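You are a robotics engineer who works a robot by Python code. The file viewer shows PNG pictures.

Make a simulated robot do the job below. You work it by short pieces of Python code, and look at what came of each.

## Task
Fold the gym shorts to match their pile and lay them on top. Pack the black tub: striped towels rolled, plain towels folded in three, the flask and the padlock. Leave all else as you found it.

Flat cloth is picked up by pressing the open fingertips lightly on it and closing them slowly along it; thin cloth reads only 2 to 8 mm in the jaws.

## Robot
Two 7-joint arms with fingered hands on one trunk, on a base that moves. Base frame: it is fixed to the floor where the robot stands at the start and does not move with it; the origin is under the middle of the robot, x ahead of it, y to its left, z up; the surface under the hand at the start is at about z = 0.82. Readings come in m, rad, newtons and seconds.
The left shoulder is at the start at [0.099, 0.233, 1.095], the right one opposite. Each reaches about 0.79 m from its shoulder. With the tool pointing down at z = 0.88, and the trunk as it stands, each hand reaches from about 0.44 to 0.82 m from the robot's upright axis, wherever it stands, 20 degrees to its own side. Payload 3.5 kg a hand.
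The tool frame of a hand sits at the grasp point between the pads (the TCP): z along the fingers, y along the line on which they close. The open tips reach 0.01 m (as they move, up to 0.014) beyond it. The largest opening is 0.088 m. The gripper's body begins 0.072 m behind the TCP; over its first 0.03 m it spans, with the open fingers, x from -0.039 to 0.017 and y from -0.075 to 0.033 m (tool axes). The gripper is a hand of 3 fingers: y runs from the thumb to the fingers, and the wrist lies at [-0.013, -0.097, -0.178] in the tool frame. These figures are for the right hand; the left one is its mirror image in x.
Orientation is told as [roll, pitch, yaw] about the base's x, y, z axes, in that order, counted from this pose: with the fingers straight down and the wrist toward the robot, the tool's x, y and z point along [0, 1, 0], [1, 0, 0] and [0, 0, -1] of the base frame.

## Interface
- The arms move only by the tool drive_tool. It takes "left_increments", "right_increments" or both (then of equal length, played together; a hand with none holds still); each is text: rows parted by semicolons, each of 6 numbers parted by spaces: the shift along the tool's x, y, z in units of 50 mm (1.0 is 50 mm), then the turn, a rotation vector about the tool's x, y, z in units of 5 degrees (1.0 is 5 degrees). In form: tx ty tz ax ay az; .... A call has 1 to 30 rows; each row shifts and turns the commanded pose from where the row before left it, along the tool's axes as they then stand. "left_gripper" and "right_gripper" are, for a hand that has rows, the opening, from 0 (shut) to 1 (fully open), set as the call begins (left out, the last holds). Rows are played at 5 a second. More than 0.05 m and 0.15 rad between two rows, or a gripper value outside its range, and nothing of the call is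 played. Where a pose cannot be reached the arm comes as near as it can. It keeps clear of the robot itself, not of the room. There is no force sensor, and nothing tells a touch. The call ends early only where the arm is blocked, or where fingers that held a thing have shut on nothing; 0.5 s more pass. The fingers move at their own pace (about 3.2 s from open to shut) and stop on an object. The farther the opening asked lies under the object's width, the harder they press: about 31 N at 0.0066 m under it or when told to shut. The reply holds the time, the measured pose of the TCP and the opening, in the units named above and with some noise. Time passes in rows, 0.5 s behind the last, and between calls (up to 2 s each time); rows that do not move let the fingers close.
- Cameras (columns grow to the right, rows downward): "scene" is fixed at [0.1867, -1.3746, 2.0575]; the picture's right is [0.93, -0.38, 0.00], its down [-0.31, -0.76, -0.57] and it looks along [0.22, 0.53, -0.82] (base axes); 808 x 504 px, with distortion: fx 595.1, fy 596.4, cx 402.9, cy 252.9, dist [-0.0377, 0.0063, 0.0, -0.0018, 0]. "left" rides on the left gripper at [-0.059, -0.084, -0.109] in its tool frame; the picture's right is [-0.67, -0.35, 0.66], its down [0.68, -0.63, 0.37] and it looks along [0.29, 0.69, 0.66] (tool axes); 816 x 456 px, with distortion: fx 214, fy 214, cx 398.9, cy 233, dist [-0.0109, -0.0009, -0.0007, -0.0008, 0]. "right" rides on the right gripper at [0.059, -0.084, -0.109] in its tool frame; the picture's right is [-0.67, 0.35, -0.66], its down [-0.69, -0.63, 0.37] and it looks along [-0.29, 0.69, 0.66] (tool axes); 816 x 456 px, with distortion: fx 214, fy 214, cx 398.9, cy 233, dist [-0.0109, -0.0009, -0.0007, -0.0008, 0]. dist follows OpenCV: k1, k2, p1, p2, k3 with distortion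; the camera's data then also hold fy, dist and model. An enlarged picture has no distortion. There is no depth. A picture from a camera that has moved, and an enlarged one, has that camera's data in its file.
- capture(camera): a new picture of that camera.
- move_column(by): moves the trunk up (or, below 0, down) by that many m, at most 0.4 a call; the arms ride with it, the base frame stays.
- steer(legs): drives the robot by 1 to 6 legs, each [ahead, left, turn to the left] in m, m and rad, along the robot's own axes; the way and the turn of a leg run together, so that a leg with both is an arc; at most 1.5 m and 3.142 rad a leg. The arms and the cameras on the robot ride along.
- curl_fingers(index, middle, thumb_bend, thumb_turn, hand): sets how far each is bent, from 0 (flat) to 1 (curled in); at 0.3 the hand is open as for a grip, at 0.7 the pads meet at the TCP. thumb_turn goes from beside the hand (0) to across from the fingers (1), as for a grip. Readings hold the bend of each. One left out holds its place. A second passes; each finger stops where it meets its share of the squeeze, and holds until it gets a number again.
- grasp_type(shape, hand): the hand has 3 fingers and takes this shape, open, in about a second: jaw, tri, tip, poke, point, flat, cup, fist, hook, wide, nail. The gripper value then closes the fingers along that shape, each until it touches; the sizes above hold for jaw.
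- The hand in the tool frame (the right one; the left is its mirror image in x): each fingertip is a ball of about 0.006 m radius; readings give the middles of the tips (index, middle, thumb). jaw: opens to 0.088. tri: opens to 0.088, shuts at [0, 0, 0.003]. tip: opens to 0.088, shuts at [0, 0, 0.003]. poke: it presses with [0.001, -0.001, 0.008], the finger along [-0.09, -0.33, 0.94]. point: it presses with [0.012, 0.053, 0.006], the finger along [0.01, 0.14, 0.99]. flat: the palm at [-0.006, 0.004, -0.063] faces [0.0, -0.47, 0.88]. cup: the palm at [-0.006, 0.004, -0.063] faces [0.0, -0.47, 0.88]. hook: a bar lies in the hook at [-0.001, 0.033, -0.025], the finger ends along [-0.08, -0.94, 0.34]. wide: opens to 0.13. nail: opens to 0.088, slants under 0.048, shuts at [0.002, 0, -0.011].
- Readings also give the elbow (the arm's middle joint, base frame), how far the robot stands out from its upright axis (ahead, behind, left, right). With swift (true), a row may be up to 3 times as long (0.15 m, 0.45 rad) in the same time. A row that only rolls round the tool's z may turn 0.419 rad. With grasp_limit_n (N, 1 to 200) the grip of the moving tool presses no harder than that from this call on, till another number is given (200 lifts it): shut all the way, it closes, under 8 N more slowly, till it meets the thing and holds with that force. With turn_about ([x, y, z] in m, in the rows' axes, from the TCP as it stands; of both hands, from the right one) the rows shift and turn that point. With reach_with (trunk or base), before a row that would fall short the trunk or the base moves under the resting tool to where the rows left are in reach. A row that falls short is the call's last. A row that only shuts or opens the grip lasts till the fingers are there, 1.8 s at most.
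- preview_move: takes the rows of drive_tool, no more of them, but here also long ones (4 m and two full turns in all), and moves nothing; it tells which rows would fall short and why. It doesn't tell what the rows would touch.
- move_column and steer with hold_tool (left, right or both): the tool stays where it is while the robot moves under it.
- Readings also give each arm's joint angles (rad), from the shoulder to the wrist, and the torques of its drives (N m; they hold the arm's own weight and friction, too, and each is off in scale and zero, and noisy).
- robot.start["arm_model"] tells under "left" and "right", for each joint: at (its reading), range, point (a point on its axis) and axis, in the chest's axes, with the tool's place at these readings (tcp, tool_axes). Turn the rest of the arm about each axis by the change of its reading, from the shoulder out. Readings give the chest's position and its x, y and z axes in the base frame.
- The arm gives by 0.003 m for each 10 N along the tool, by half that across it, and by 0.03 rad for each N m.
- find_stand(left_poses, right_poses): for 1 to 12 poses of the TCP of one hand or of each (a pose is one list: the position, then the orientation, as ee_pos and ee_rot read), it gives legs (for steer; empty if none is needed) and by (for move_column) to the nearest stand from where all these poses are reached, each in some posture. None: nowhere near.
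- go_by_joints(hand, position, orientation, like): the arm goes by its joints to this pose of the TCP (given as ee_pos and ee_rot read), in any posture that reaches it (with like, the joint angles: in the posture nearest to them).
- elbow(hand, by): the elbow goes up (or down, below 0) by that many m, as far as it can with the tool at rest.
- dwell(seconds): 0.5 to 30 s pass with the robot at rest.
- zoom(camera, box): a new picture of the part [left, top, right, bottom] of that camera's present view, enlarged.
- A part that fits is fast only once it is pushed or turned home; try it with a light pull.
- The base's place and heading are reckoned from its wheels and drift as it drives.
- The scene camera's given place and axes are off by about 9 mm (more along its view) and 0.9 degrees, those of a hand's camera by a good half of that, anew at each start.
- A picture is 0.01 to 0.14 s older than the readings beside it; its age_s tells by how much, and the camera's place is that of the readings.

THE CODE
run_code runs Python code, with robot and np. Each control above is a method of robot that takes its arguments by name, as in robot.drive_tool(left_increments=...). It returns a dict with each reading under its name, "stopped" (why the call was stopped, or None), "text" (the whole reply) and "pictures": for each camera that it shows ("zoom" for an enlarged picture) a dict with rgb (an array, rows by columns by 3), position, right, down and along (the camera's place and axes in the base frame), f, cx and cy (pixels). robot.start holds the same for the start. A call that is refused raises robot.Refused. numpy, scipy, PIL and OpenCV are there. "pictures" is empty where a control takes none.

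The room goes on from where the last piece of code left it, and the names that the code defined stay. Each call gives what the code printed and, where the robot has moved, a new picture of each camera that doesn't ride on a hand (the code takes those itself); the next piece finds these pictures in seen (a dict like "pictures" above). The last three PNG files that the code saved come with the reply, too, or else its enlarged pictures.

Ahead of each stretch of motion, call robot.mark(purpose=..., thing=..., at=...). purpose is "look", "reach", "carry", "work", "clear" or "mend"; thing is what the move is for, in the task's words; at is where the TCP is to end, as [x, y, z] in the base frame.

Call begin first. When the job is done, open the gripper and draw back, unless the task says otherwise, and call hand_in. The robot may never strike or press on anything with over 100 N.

Request:
begin()

```text
The code runs in /workdir/runs/start0.
time: 0.0
left_ee_pos: [0.4672, 0.016, 0.985]
left_ee_rot: [0.002, 0.002, 0.0]
left_finger_gap: 0.0876
left_shape: jaw
left_bend: [0.3, 0.3, 0.3, 0.97]
left_fingertips: [[-0.0052, 0.0493, 0.0019], [0.0085, 0.0502, 0.0033], [0.0001, -0.0495, 0.0008]]
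left_joint angles: [1.796, 0.754, -1.136, 2.096, 1.869, -2.164, 2.414]
left_joint torques: [12.33, 3.32, 5.51, -0.66, -0.36, -0.16, 0.01]
left_elbow: [0.388, 0.315, 1.136]
right_ee_pos: [0.4045, -0.3815, 1.0324]
right_ee_rot: [0.002, 0.002, 0.002]
right_finger_gap: 0.0876
right_shape: jaw
right_bend: [0.3, 0.3, 0.3, 0.97]
right_fingertips: [[0.0049, 0.0492, 0.002], [-0.0079, 0.0501, 0.0024], [0.0001, -0.0495, 0.0014]]
right_joint angles: [1.112, 2.34, -0.784, 2.304, 2.084, -0.937, 0.805]
right_joint torques: [2.88, 6.23, 4.5, -3.69, -0.09, 0.29, 0.12]
right_elbow: [0.033, -0.482, 1.25]
trunk travel left (down, up): [-0.165, 0.29]
robot x, y, heading: [0.0006, -0.0017, 0.005]
stands out: [0.53, 0.23, 0.37, 0.56]
chest position: [0.0396, -0.0013, 1.0837]
chest axes: [[0.975, 0.0003, -0.2223], [0.0, 1.0, 0.0012], [0.2223, -0.0012, 0.975]]
at 0 s; pictures: scene
```

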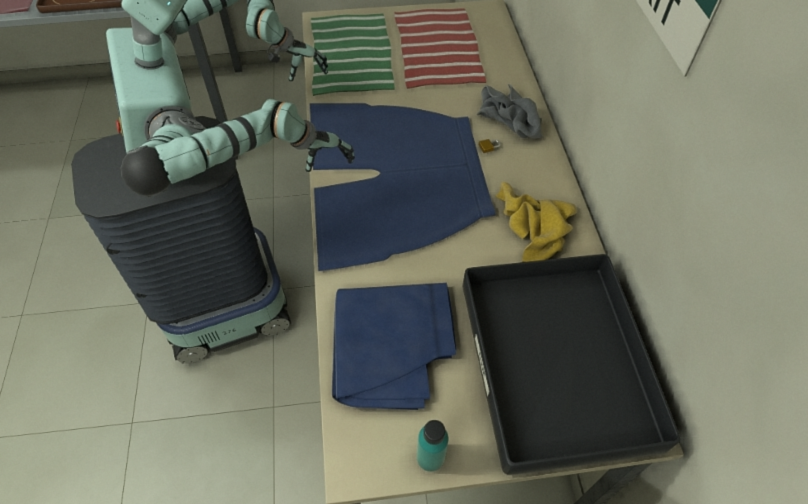

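```python
import numpy as np, cv2
from PIL import Image
print(robot.start.keys())
for k,v in robot.start.items():
    if k not in ('pictures','text'): print(k, v)
p=robot.start['pictures']['scene']
print({k:v for k,v in p.items() if k!='rgb'})
def save(img,name): Image.fromarray(img).save(name)
z=robot.zoom(camera='scene',box=[290,0,600,270]); save(z['pictures']['zoom']['rgb'],'z1.png'); print(z['pictures']['zoom']['rgb'].shape, {k:v for k,v in z['pictures']['zoom'].items() if k!='rgb'})
z=robot.zoom(camera='scene',box=[300,240,700,504]); save(z['pictures']['zoom']['rgb'],'z2.png')
z=robot.zoom(camera='scene',box=[320,270,480,420]); save(z['pictures']['zoom']['rgb'],'z3.png')
```

```text
dict_keys(['stopped', 'text', 'time', 'left_ee_pos', 'left_ee_rot', 'left_finger_gap', 'left_shape', 'left_bend', 'left_fingertips', 'left_joint angles', 'left_joint torques', 'left_elbow', 'right_ee_pos', 'right_ee_rot', 'right_finger_gap', 'right_shape', 'right_bend', 'right_fingertips', 'right_joint angles', 'right_joint torques', 'right_elbow', 'trunk travel left (down, up)', 'robot x, y, heading', 'stands out', 'chest position', 'chest axes', 'pictures', 'arm_model'])
stopped None
time 0.0
left_ee_pos [0.4672, 0.016, 0.985]
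left_ee_rot [0.002, 0.002, 0.0]
left_finger_gap 0.0876
left_shape jaw
left_bend [0.3, 0.3, 0.3, 0.97]
left_fingertips [[-0.0052, 0.0493, 0.0019], [0.0085, 0.0502, 0.0033], [0.0001, -0.0495, 0.0008]]
left_joint angles [1.796, 0.754, -1.136, 2.096, 1.869, -2.164, 2.414]
left_joint torques [12.33, 3.32, 5.51, -0.66, -0.36, -0.16, 0.01]
left_elbow [0.388, 0.315, 1.136]
right_ee_pos [0.4045, -0.3815, 1.0324]
right_ee_rot [0.002, 0.002, 0.002]
right_finger_gap 0.0876
right_shape jaw
right_bend [0.3, 0.3, 0.3, 0.97]
right_fingertips [[0.0049, 0.0492, 0.002], [-0.0079, 0.0501, 0.0024], [0.0001, -0.0495, 0.0014]]
right_joint angles [1.112, 2.34, -0.784, 2.304, 2.084, -0.937, 0.805]
right_joint torques [2.88, 6.23, 4.5, -3.69, -0.09, 0.29, 0.12]
right_elbow [0.033, -0.482, 1.25]
trunk travel left (down, up) [-0.165, 0.29]
robot x, y, heading [0.0006, -0.0017, 0.005]
stands out [0.53, 0.23, 0.37, 0.56]
chest position [0.0396, -0.0013, 1.0837]
chest axes [[0.975, 0.0003, -0.2223], [0.0, 1.0, 0.0012], [0.2223, -0.0012, 0.975]]
arm_model {'left': {'at': [1.79612, 0.75433, -1.13603, 2.09544, 1.86907, -2.16456, 2.41362], 'range': [[-1.15192, 2.96706], [-0.40143, 2.56563], [-2.56563, 2.56563], [0.03491, 2.51327], [-2.86234, 2.86234], [-2.86234, 2.86234], [-3.00197, 3.00197]], 'point': [[0.0365, 0.1743, 0.0005], [0.0559, 0.2345, 0.0237], [0.1349, 0.267, 0.053], [0.3278, 0.3162, 0.1281], [0.337, 0.222, 0.1437], [0.3011, 0.0311, 0.1522], [0.3432, 0.0311, 0.1168]], 'axis': [[0.0006, -0.9557, -0.2944], [-0.2263, -0.2869, 0.9308], [-0.8749, -0.3601, -0.3238], [0.3856, -0.1137, -0.9156], [0.1847, 0.9818, -0.0441], [-0.754, 0.6459, -0.1198], [-0.7653, 0.0004, 0.6437]], 'slides': [False, False, False, False, False, False, False], 'tcp': [0.4354, 0.0183, 0.0006], 'tool_axes': [[-0.0005, 1.0, -0.0012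], [0.9746, 0.0008, 0.2238], [0.2238, -0.001, -0.9746]]}, 'right': {'at': [1.11177, 2.34066, -0.78348, 2.30471, 2.0834, -0.93742, 0.80529], 'range': [[-1.15192, 2.96706], [-0.40143, 2.56563], [-2.56563, 2.56563], [0.03491, 2.51327], [-2.86234, 2.86234], [-2.86234, 2.86234], [-3.00197, 3.00197]], 'point': [[0.0364, -0.1717, 0.0009], [0.0543, -0.2358, 0.0116], [0.0174, -0.3074, 0.0527], [-0.0431, -0.4801, 0.1612], [0.0496, -0.466, 0.1813], [0.2292, -0.3917, 0.1852], [0.2713, -0.3917, 0.1498]], 'axis': [[-0.0011, -0.955, 0.2966], [-0.4405, -0.2658, -0.8575], [-0.4074, -0.7919, 0.4548], [-0.2559, 0.5771, 0.7756], [0.9239, 0.3822, 0.0205], [0.7855, -0.5986, 0.157], [0.7654, 0.0001, -0.6436]], 'slides': [False, False, False, False, False, False, False], 'tcp': [0.3634, -0.379, 0.0336], 'tool_axes': [[-0.0015, 1.0, -0.0017], [0.9746, 0.0019, 0.2239], [0.2239, -0.0013, -0.9746]]}}
{'position': array([ 0.1867, -1.3746,  2.0575]), 'right': array([ 0.9259, -0.3777,  0.    ]), 'down': array([-0.3094, -0.7586, -0.5734]), 'along': array([ 0.2166,  0.531 , -0.8193]), 'f': 595.1, 'cx': 402.9, 'cy': 252.9, 'fy': 596.4, 'dist': array([-0.0377,  0.0063,  0.    , -0.0018,  0.    ]), 'model': 'radial', 'age_s': 0.046}
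(507, 808, 3) {'position': array([ 0.1867, -1.3746,  2.0575]), 'right': array([ 0.9259, -0.3777,  0.    ]), 'down': array([-0.3094, -0.7586, -0.5734]), 'along': array([ 0.2166,  0.531 , -0.8193]), 'f': 1106.2, 'cx': 323.7, 'cy': 474.7, 'age_s': 0.046}
at 0 s; pictures: z1.png, z2.png, z3.png
```

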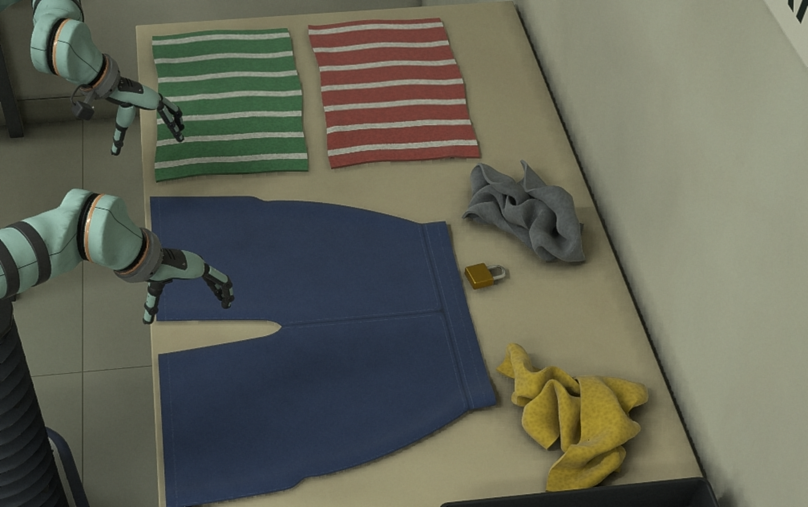

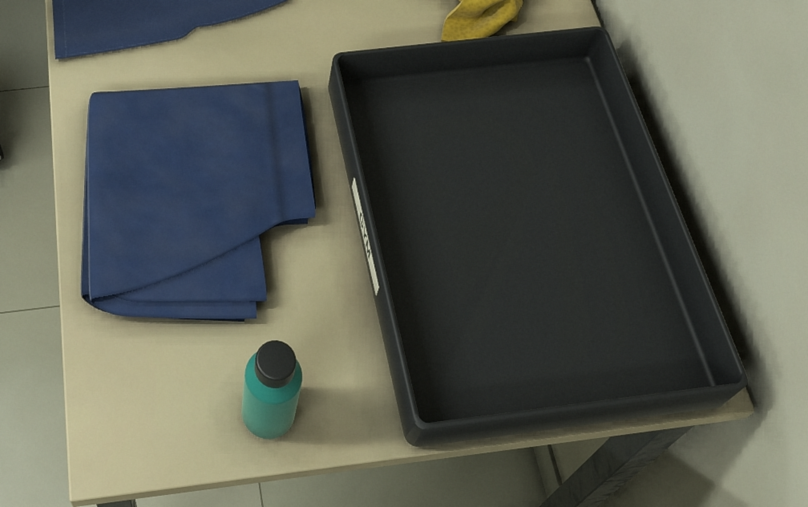

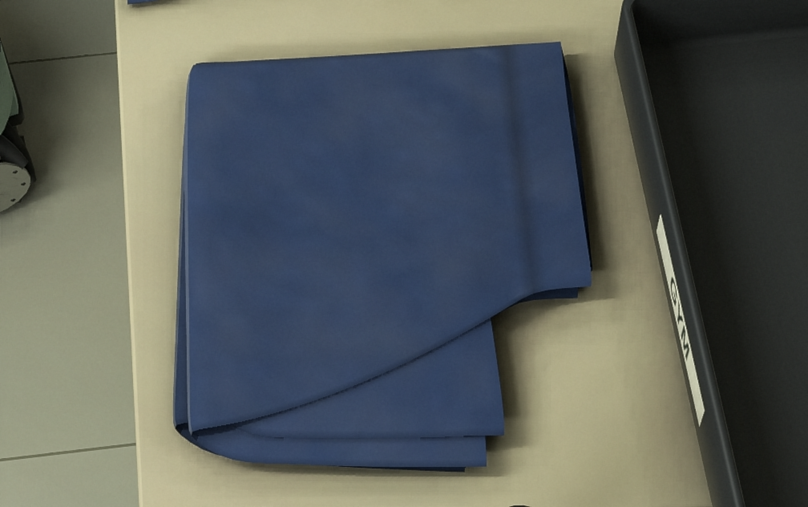

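```python
from scipy.spatial.transform import Rotation as Rot
def camparts(p):
    R=np.array([p['right'],p['down'],p['along']],float)
    K=np.array([[p['f'],0,p['cx']],[0,p.get('fy',p['f']),p['cy']],[0,0,1]],float)
    d=np.array(p.get('dist',np.zeros(5)),float)
    return np.array(p['position'],float),R,K,d
def proj(p,P):
    c,R,K,d=camparts(p)
    P=np.atleast_2d(np.array(P,float)); Q=(P-c)@R.T
    x=Q[:,0]/Q[:,2]; y=Q[:,1]/Q[:,2]; r2=x*x+y*y
    k1,k2,p1,p2,k3=d
    rad=1+k1*r2+k2*r2**2+k3*r2**3
    xd=x*rad+2*p1*x*y+p2*(r2+2*x*x); yd=y*rad+p1*(r2+2*y*y)+2*p2*x*y
    uv=np.stack([K[0,0]*xd+K[0,2],K[1,1]*yd+K[1,2]],1)
    uv[Q[:,2]<=0.005]=-1e4
    uv[r2>9]=-1e4
    return uv
def ray(p,uv):
    c,R,K,d=camparts(p)
    uv=np.atleast_2d(np.array(uv,float))
    n=cv2.undistortPointsIter(uv.reshape(-1,1,2),K,d,None,None,(cv2.TERM_CRITERIA_COUNT,50,0)).reshape(-1,2)
    D=np.c_[n,np.ones(len(n))]@R
    return c,D/np.linalg.norm(D,axis=1,keepdims=True)
def unproj(p,uv,z=0.82):
    c,D=ray(p,uv)
    return c+D*((z-c[2])/D[:,2])[:,None]
def topdown(p,x0,x1,y0,y1,z=0.82,s=1000,grid=0.05,name=None):
    # picture: up = +x, left = +y
    H=int((x1-x0)*s); W=int((y1-y0)*s)
    xs=x1-(np.arange(H)+.5)/s; ys=y1-(np.arange(W)+.5)/s
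    X,Y=np.meshgrid(xs,ys,indexing='ij')
    uv=proj(p,np.c_[X.ravel(),Y.ravel(),np.full(X.size,z)]).astype(np.float32)
    img=cv2.remap(p['rgb'],uv[:,0].reshape(H,W),uv[:,1].reshape(H,W),cv2.INTER_CUBIC)
    if grid:
        ov=img.copy()
        for x in np.arange(np.ceil(x0/grid-1e-6)*grid,x1+1e-6,grid):
            r=int((x1-x)*s); cv2.line(ov,(0,r),(W,r),(255,255,255),1)
        for y in np.arange(np.ceil(y0/grid-1e-6)*grid,y1+1e-6,grid):
            cc=int((y1-y)*s); cv2.line(ov,(cc,0),(cc,H),(255,255,255),1)
        img=cv2.addWeighted(ov,0.22,img,0.78,0)
        g2=grid*2 if grid*s<55 else grid
        for x in np.arange(np.ceil(x0/g2-1e-6)*g2,x1+1e-6,g2):
            r=int((x1-x)*s); cv2.putText(img,'%.2f'%x,(2,r-2),cv2.FONT_HERSHEY_SIMPLEX,0.42,(255,255,0),1,cv2.LINE_AA)
        for y in np.arange(np.ceil(y0/g2-1e-6)*g2,y1+1e-6,g2):
            cc=int((y1-y)*s); cv2.putText(img,'%.2f'%y,(cc-16,12),cv2.FONT_HERSHEY_SIMPLEX,0.42,(255,255,0),1,cv2.LINE_AA)
    if name: save(img,name)
    return img
S0=robot.start['pictures']['scene']
topdown(S0,0.3,1.25,-1.35,0.65,s=800,name='t0.png')
L0=robot.capture(camera='left')['pictures']['left']; R0=robot.capture(camera='right')['pictures']['right']
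save(L0['rgb'],'l.png'); save(R0['rgb'],'r.png')
print({k:v for k,v in L0.items() if k!='rgb'});print({k:v for k,v in R0.items() if k!='rgb'})
```

```text
{'position': array([ 0.3836, -0.0436,  1.094 ]), 'right': array([-0.3502, -0.6687, -0.656 ]), 'down': array([-0.6302,  0.6864, -0.3631]), 'along': array([ 0.693 ,  0.2863, -0.6616]), 'f': 214.0, 'cx': 398.9, 'cy': 233.0, 'fy': 214.0, 'dist': array([-0.0109, -0.0009, -0.0007, -0.0008,  0.    ]), 'model': 'radial', 'age_s': 0.044}
{'position': array([ 0.3206, -0.3238,  1.1417]), 'right': array([ 0.3503, -0.6706,  0.6539]), 'down': array([-0.6296, -0.6854, -0.3656]), 'along': array([ 0.6935, -0.2837, -0.6624]), 'f': 214.0, 'cx': 398.9, 'cy': 233.0, 'fy': 214.0, 'dist': array([-0.0109, -0.0009, -0.0007, -0.0008,  0.    ]), 'model': 'radial', 'age_s': 0.031}
at 0 s; pictures: t0.png, l.png, r.png
```

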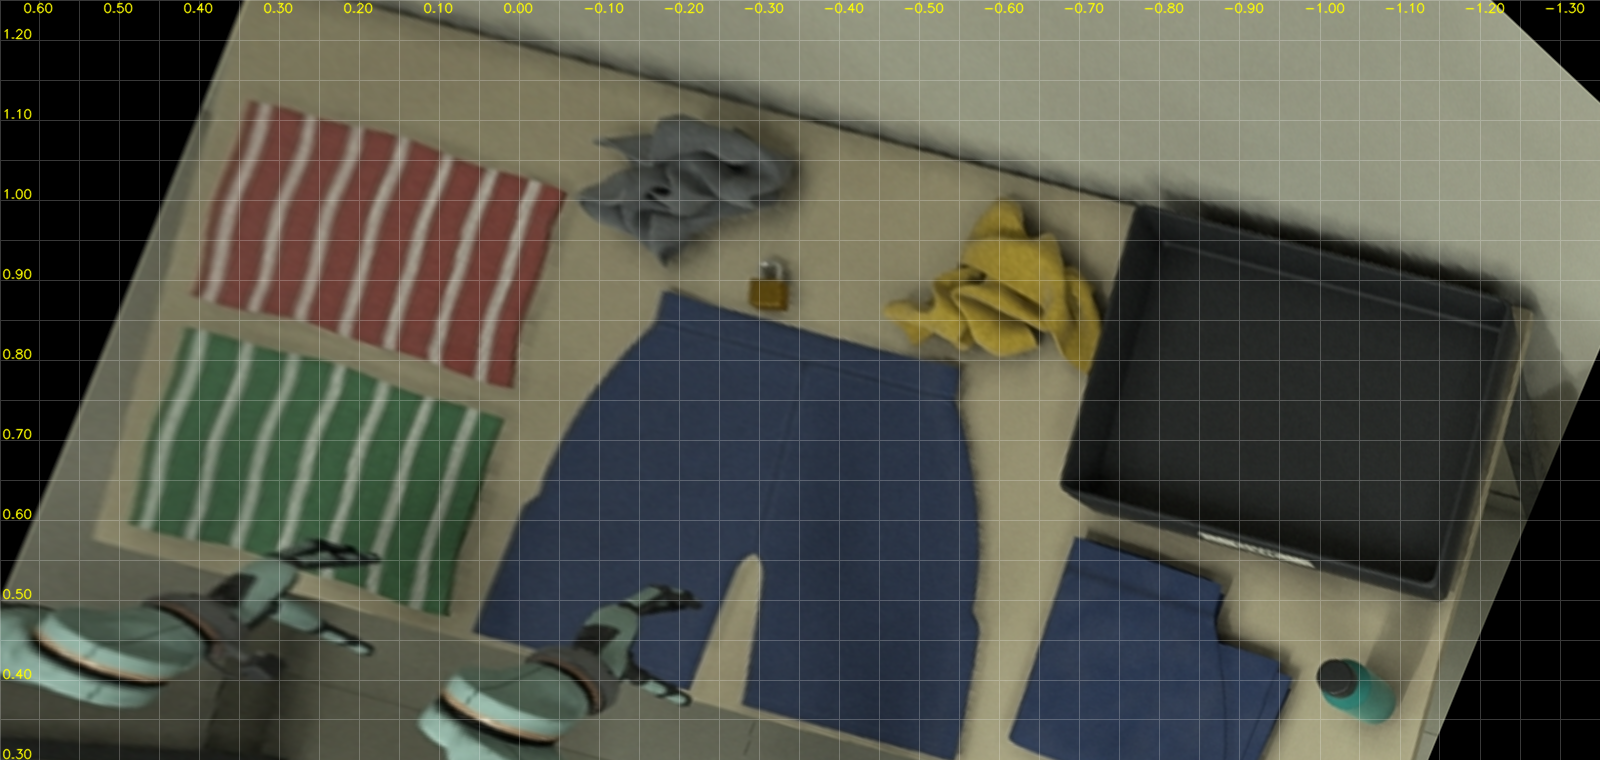

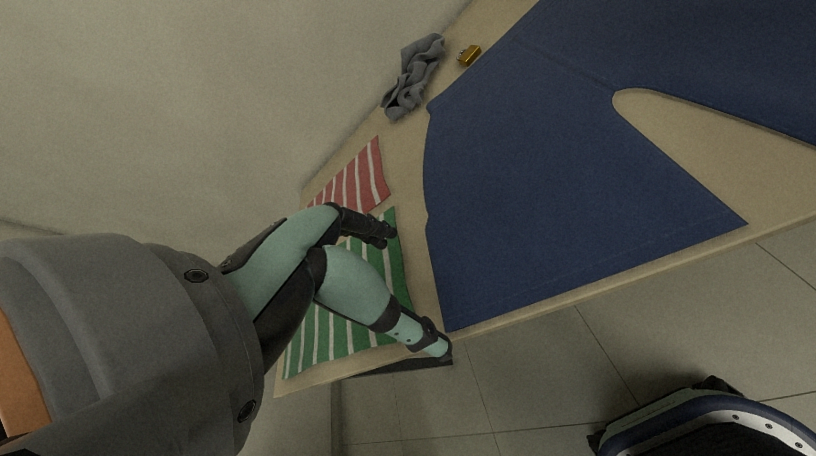

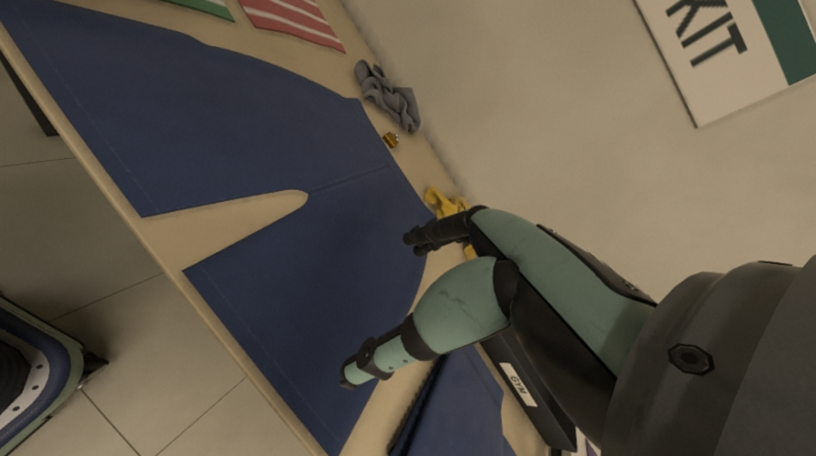

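```python
TH=np.radians(-14.4)
def T2B(P):
    P=np.array(P,float); c,s=np.cos(TH),np.sin(TH); Q=P.copy()
    Q[...,0]=c*P[...,0]-s*P[...,1]; Q[...,1]=s*P[...,0]+c*P[...,1]; return Q
def B2T(P):
    P=np.array(P,float); c,s=np.cos(-TH),np.sin(-TH); Q=P.copy()
    Q[...,0]=c*P[...,0]-s*P[...,1]; Q[...,1]=s*P[...,0]+c*P[...,1]; return Q
def inT(p):
    q=dict(p)
    for k in ('position','right','down','along'): q[k]=B2T(p[k])
    return q
topdown(inT(S0),0.35,1.25,-1.1,0.75,s=850,name='t0.png')
topdown(inT(L0),0.35,1.25,-0.7,0.75,s=850,name='t1.png')
topdown(inT(R0),0.35,1.25,-1.1,0.35,s=850,name='t2.png')
```

```text
at 0 s; pictures: t0.png, t1.png, t2.png
```

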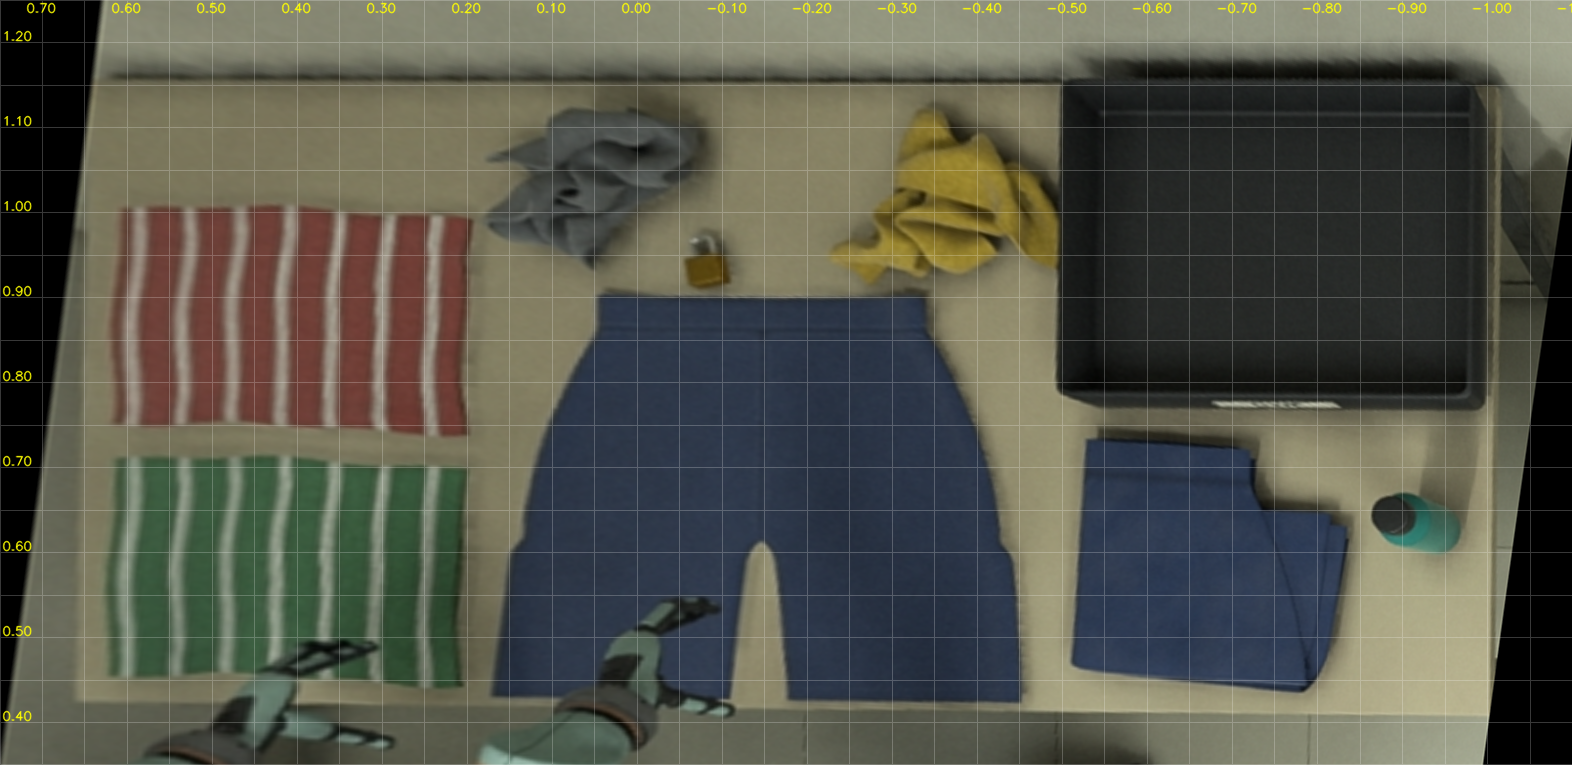

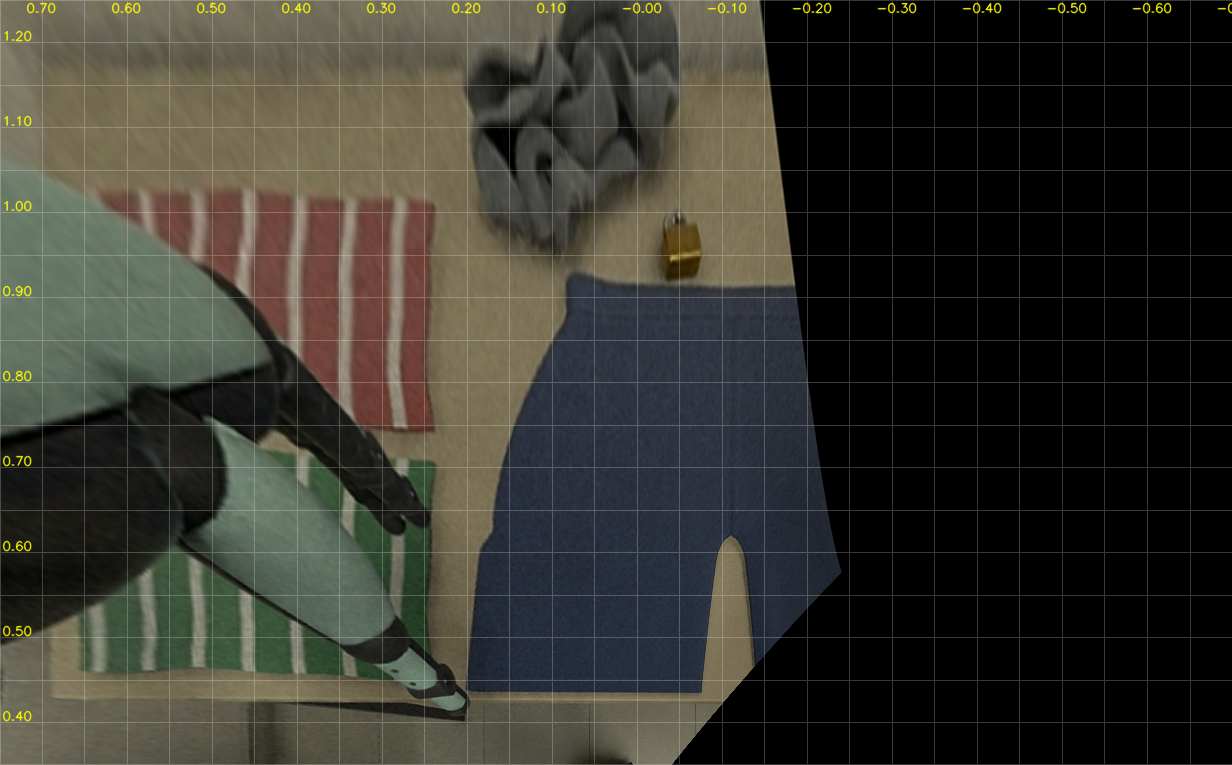

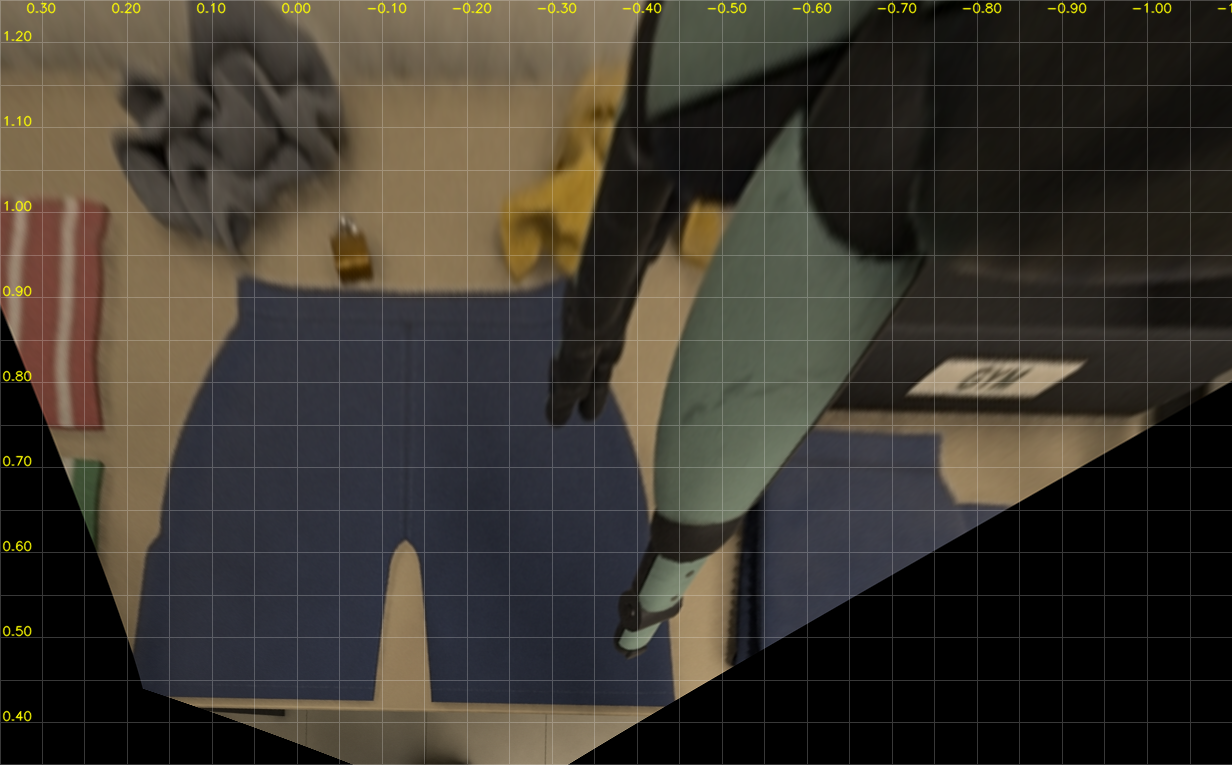

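```python
def zm(cam,box,name):
    z=robot.zoom(camera=cam,box=box)['pictures']['zoom']; save(z['rgb'],name); return z
Za=zm('scene',[325,350,455,425],'z1.png')
Zb=zm('scene',[390,270,480,380],'z2.png')
Zc=zm('right',[370,330,560,456],'z3.png')
```

```text
at 0 s; pictures: z1.png, z2.png, z3.png
```

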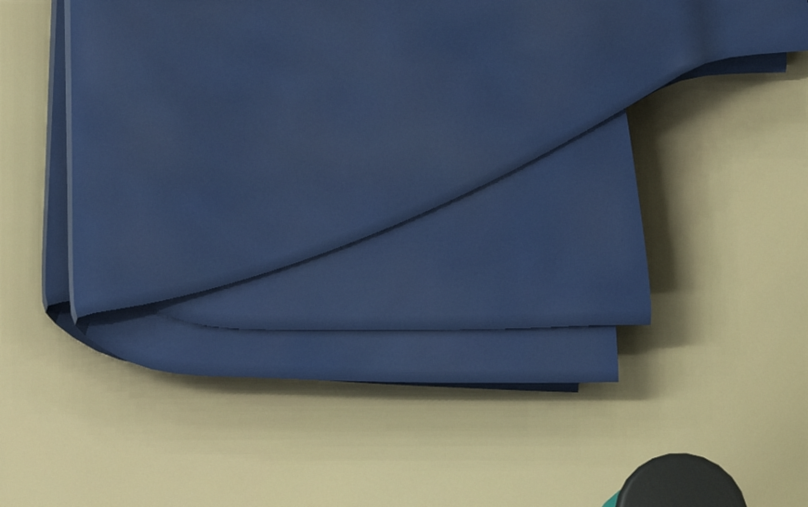

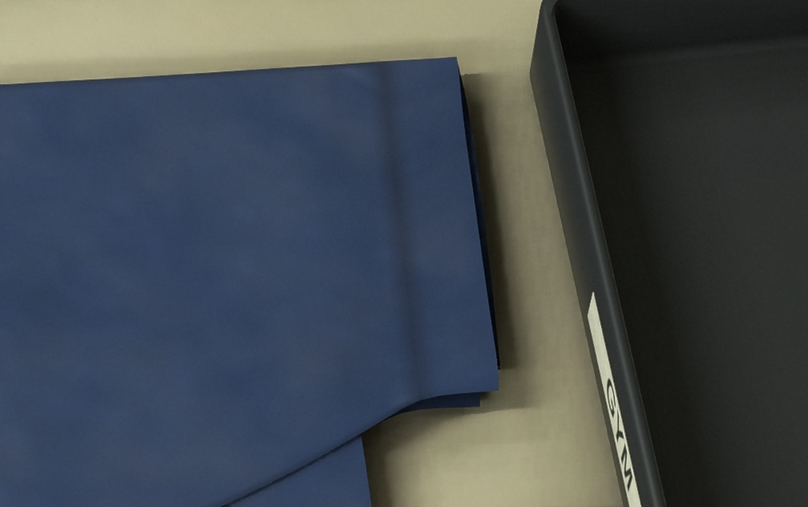

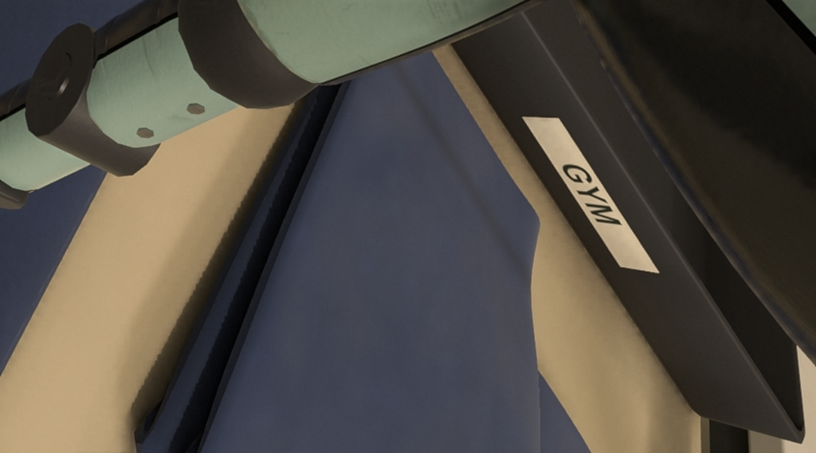

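```python
Zd=zm('scene',[255,25,365,95],'z1.png')
Ze=zm('scene',[275,115,385,185],'z2.png')
Zf=zm('scene',[450,70,610,275],'z3.png')
def tool_R(rpy):
    R0=np.array([[0,1,0],[1,0,0],[0,0,-1]],float).T
    return Rot.from_euler('xyz',rpy).as_matrix()@R0
st=robot.start
for h,Z in (('left',Zd),('right',Ze)):
    Rm=tool_R(st[h+'_ee_rot']); tips=np.array(st[h+'_ee_pos'])+np.array(st[h+'_fingertips'])@Rm.T
    print(h,tips,proj(Z,tips),proj(L0 if h=='left' else R0,tips))
```

```text
left [[0.51649608 0.01080381 0.98299101]
 [0.51739333 0.02450658 0.98161661]
 [0.4176985  0.0161016  0.9842992 ]] [[521.31467722 282.69797173]
 [513.21274826 264.79078927]
 [276.7446291  332.48085261]] [[386.96663475 225.7900476 ]
 [377.47853224 236.71282682]
 [436.64375942 344.50484921]]
right [[ 0.45368601 -0.37649763  1.03031141]
 [ 0.45461076 -0.38929498  1.02988401]
 [ 0.35499719 -0.38149621  1.03109921]] [[540.76555698 242.38805924]
 [556.20099501 268.21455579]
 [260.75227747 332.57925954]] [[409.68200539 224.78615301]
 [419.3589942  234.60910998]
 [358.30555103 342.52313213]]
at 0 s; pictures: z1.png, z2.png, z3.png
```

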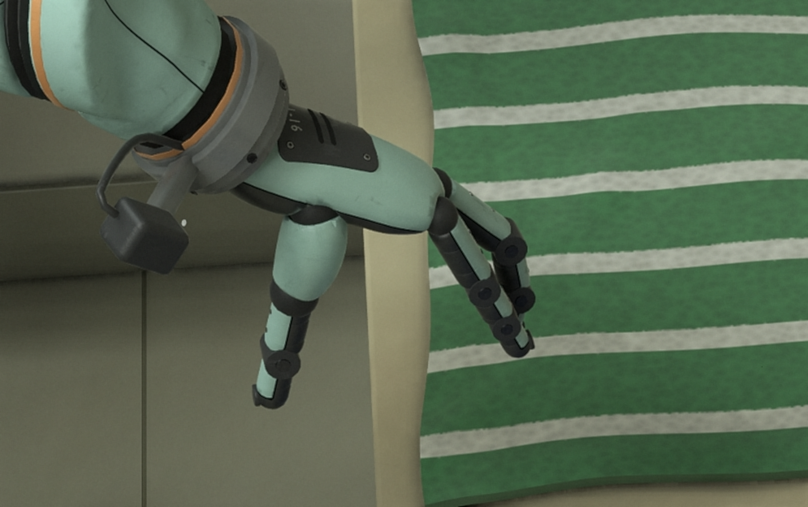

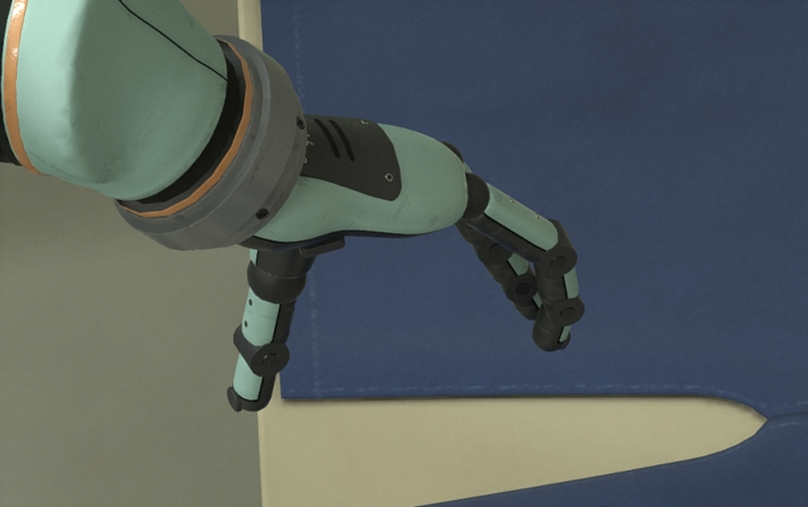

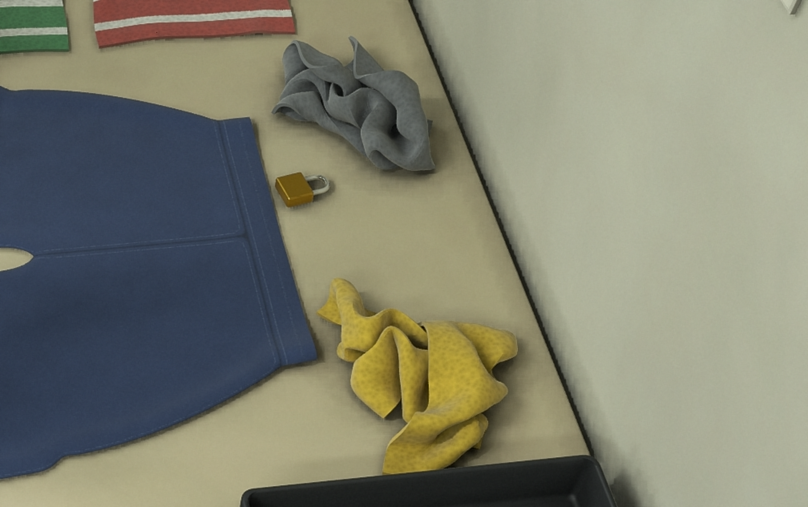

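```python
def patch(cam,p,P,half=14,size=300):
    uv=proj(p,P)[0]; H,W=p['rgb'].shape[:2]
    if not(2<uv[0]<W-2 and 2<uv[1]<H-2): return None
    hw=half*2.0
    l=min(max(uv[0]-hw*W/H,0),W-2*hw*W/H); t=min(max(uv[1]-hw,0),H-2*hw)
    z=robot.zoom(camera=cam,box=[int(l),int(t),int(l+2*hw*W/H),int(t+2*hw)])['pictures']['zoom']
    c=proj(z,P)[0]; k=z['f']/p['f']
    M=np.array([[1,0,size/2-c[0]],[0,1,size/2-c[1]]],np.float32)
    im=cv2.warpAffine(z['rgb'],M,(size,size))
    return im,z,c
def montage(items,name,cols=5,size=300):
    rows=(len(items)+cols-1)//cols
    M=np.zeros((rows*size,cols*size,3),np.uint8)
    for i,(lab,im) in enumerate(items):
        im=im.copy(); im=np.clip(255*(im/255.)**0.75,0,255).astype(np.uint8)
        for g in range(0,size,50):
            cv2.line(im,(g,0),(g,6),(255,255,0),1);cv2.line(im,(0,g),(6,g),(255,255,0),1)
        cv2.drawMarker(im,(size//2,size//2),(255,0,0),cv2.MARKER_CROSS,12,1)
        cv2.putText(im,lab,(8,20),cv2.FONT_HERSHEY_SIMPLEX,0.5,(255,255,0),1,cv2.LINE_AA)
        M[i//cols*size:(i//cols+1)*size,i%cols*size:(i%cols+1)*size]=im
    save(M,name)
pts={'scene':{'hemLo':(0.432,0.168),'hemLi':(0.428,-0.108),'hemRi':(0.427,-0.178),'hemRo':(0.424,-0.452),'crotch':(0.612,-0.146),'waistL':(0.903,0.044),'red_nr':(0.738,0.198),'red_fr':(0.995,0.192),'grn_fr':(0.70,0.198),'grn_nl':(0.455,0.622)},
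'left':{'hemLo':(0.437,0.198),'hemLi':(0.435,-0.076),'crotch':(0.62,-0.11),'waistL':(0.928,0.083),'red_nr':(0.743,0.238),'red_fr':(1.012,0.238),'grn_fr':(0.708,0.237),'grn_nl':(0.462,0.657)},
'right':{'hemLi':(0.426,-0.09),'hemRi':(0.424,-0.158),'crotch':(0.613,-0.127),'waistL':(0.923,0.07),'red_nr':(0.745,0.228),'red_fr':(1.005,0.22),'grn_fr':(0.708,0.228)}}
cams0={'scene':S0,'left':L0,'right':R0}
PAT={}
for cam in pts:
    it=[]
    for k,v in pts[cam].items():
        r=patch(cam,cams0[cam],T2B([v[0],v[1],0.82]),half=20)
        if r: PAT[cam,k]=r; it.append((k,r[0]))
    if cam!='scene':
        tips=np.array(st[cam+'_ee_pos'])+np.array(st[cam+'_fingertips'])@tool_R(st[cam+'_ee_rot']).T
        for k,P in (('idx',tips[0]),('thumb',tips[2])):
            r=patch(cam,cams0[cam],P,half=20); PAT[cam,k]=r; it.append((k,r[0]))
    montage(it,'m_%s.png'%cam)
```

```text
at 0 s; pictures: m_scene.png, m_left.png, m_right.png
```

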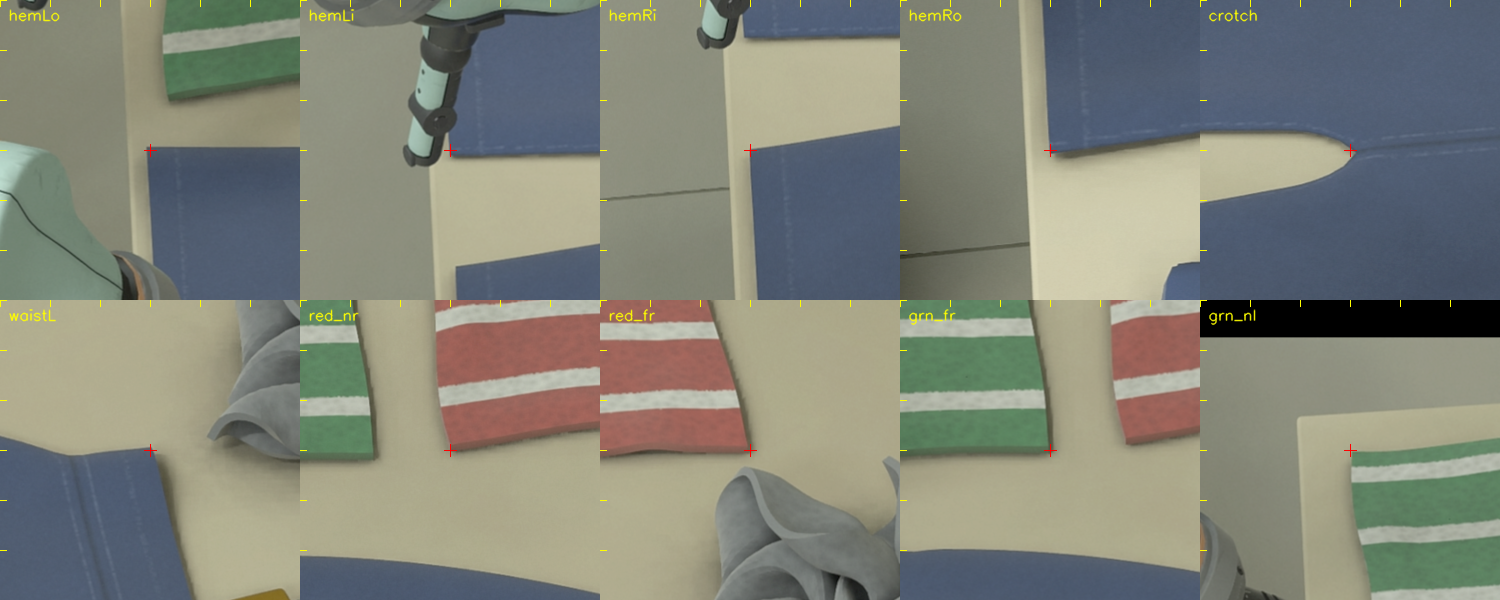

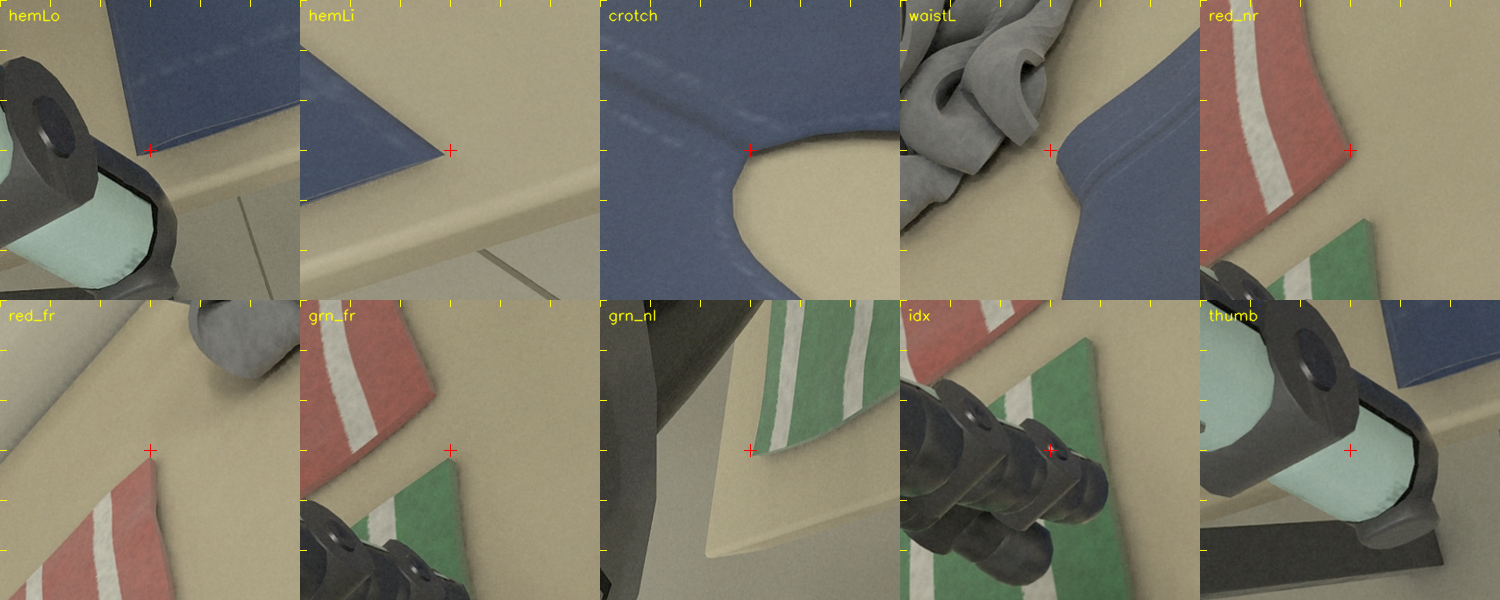

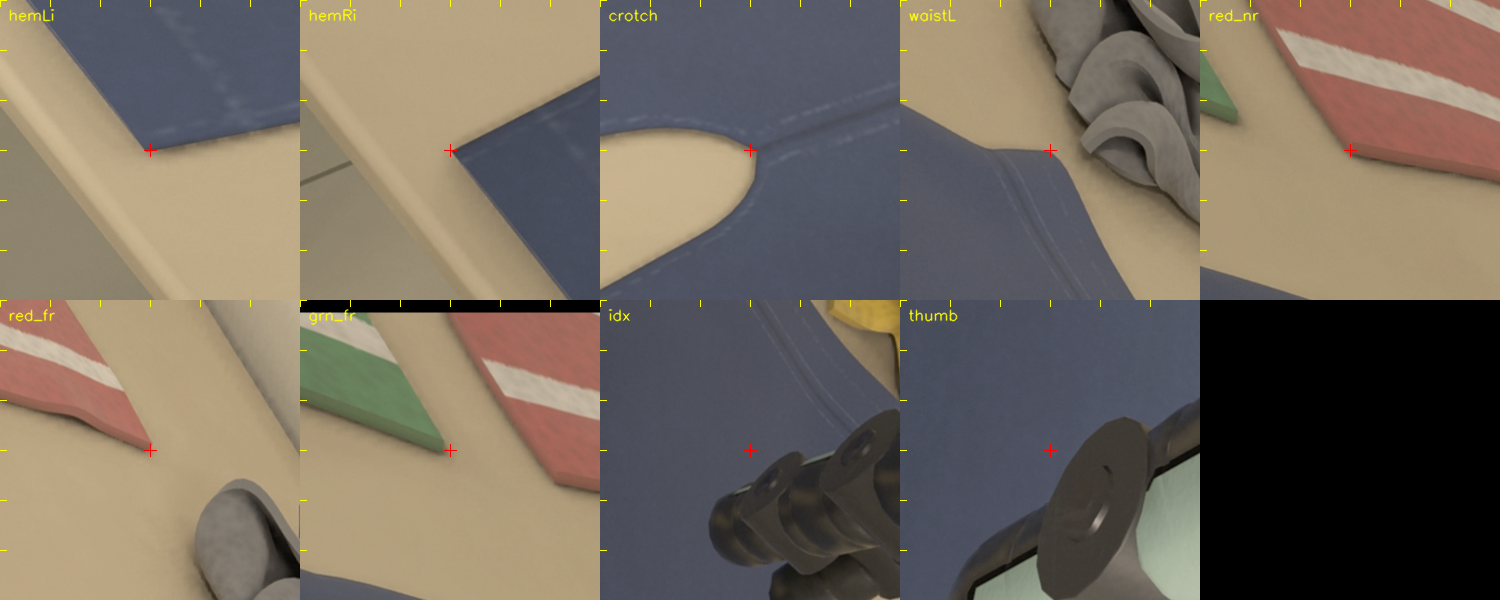

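```python
def zg(cam,box,name,gam=0.6,grid=50):
    z=robot.zoom(camera=cam,box=box)['pictures']['zoom']
    im=np.clip(255*(z['rgb']/255.)**gam,0,255).astype(np.uint8)
    if grid:
        for g in range(0,im.shape[1],grid):
            cv2.line(im,(g,0),(g,6),(255,255,0),1)
            if g%100==0: cv2.putText(im,str(g),(g+2,18),cv2.FONT_HERSHEY_SIMPLEX,0.4,(255,255,0),1)
        for g in range(0,im.shape[0],grid):
            cv2.line(im,(0,g),(6,g),(255,255,0),1)
            if g%100==0: cv2.putText(im,str(g),(8,g+4),cv2.FONT_HERSHEY_SIMPLEX,0.4,(255,255,0),1)
    if name: save(im,name)
    return z,im
ZL1,a=zg('left',[330,205,440,266],None); ZL2,b=zg('left',[385,320,495,381],None)
ZR1,c=zg('right',[370,210,480,271],None); ZR2,d=zg('right',[305,340,415,401],None)
save(np.vstack([np.hstack([a,b]),np.hstack([c,d])]),'m.png')
```

```text
at 0 s; pictures: m.png
```

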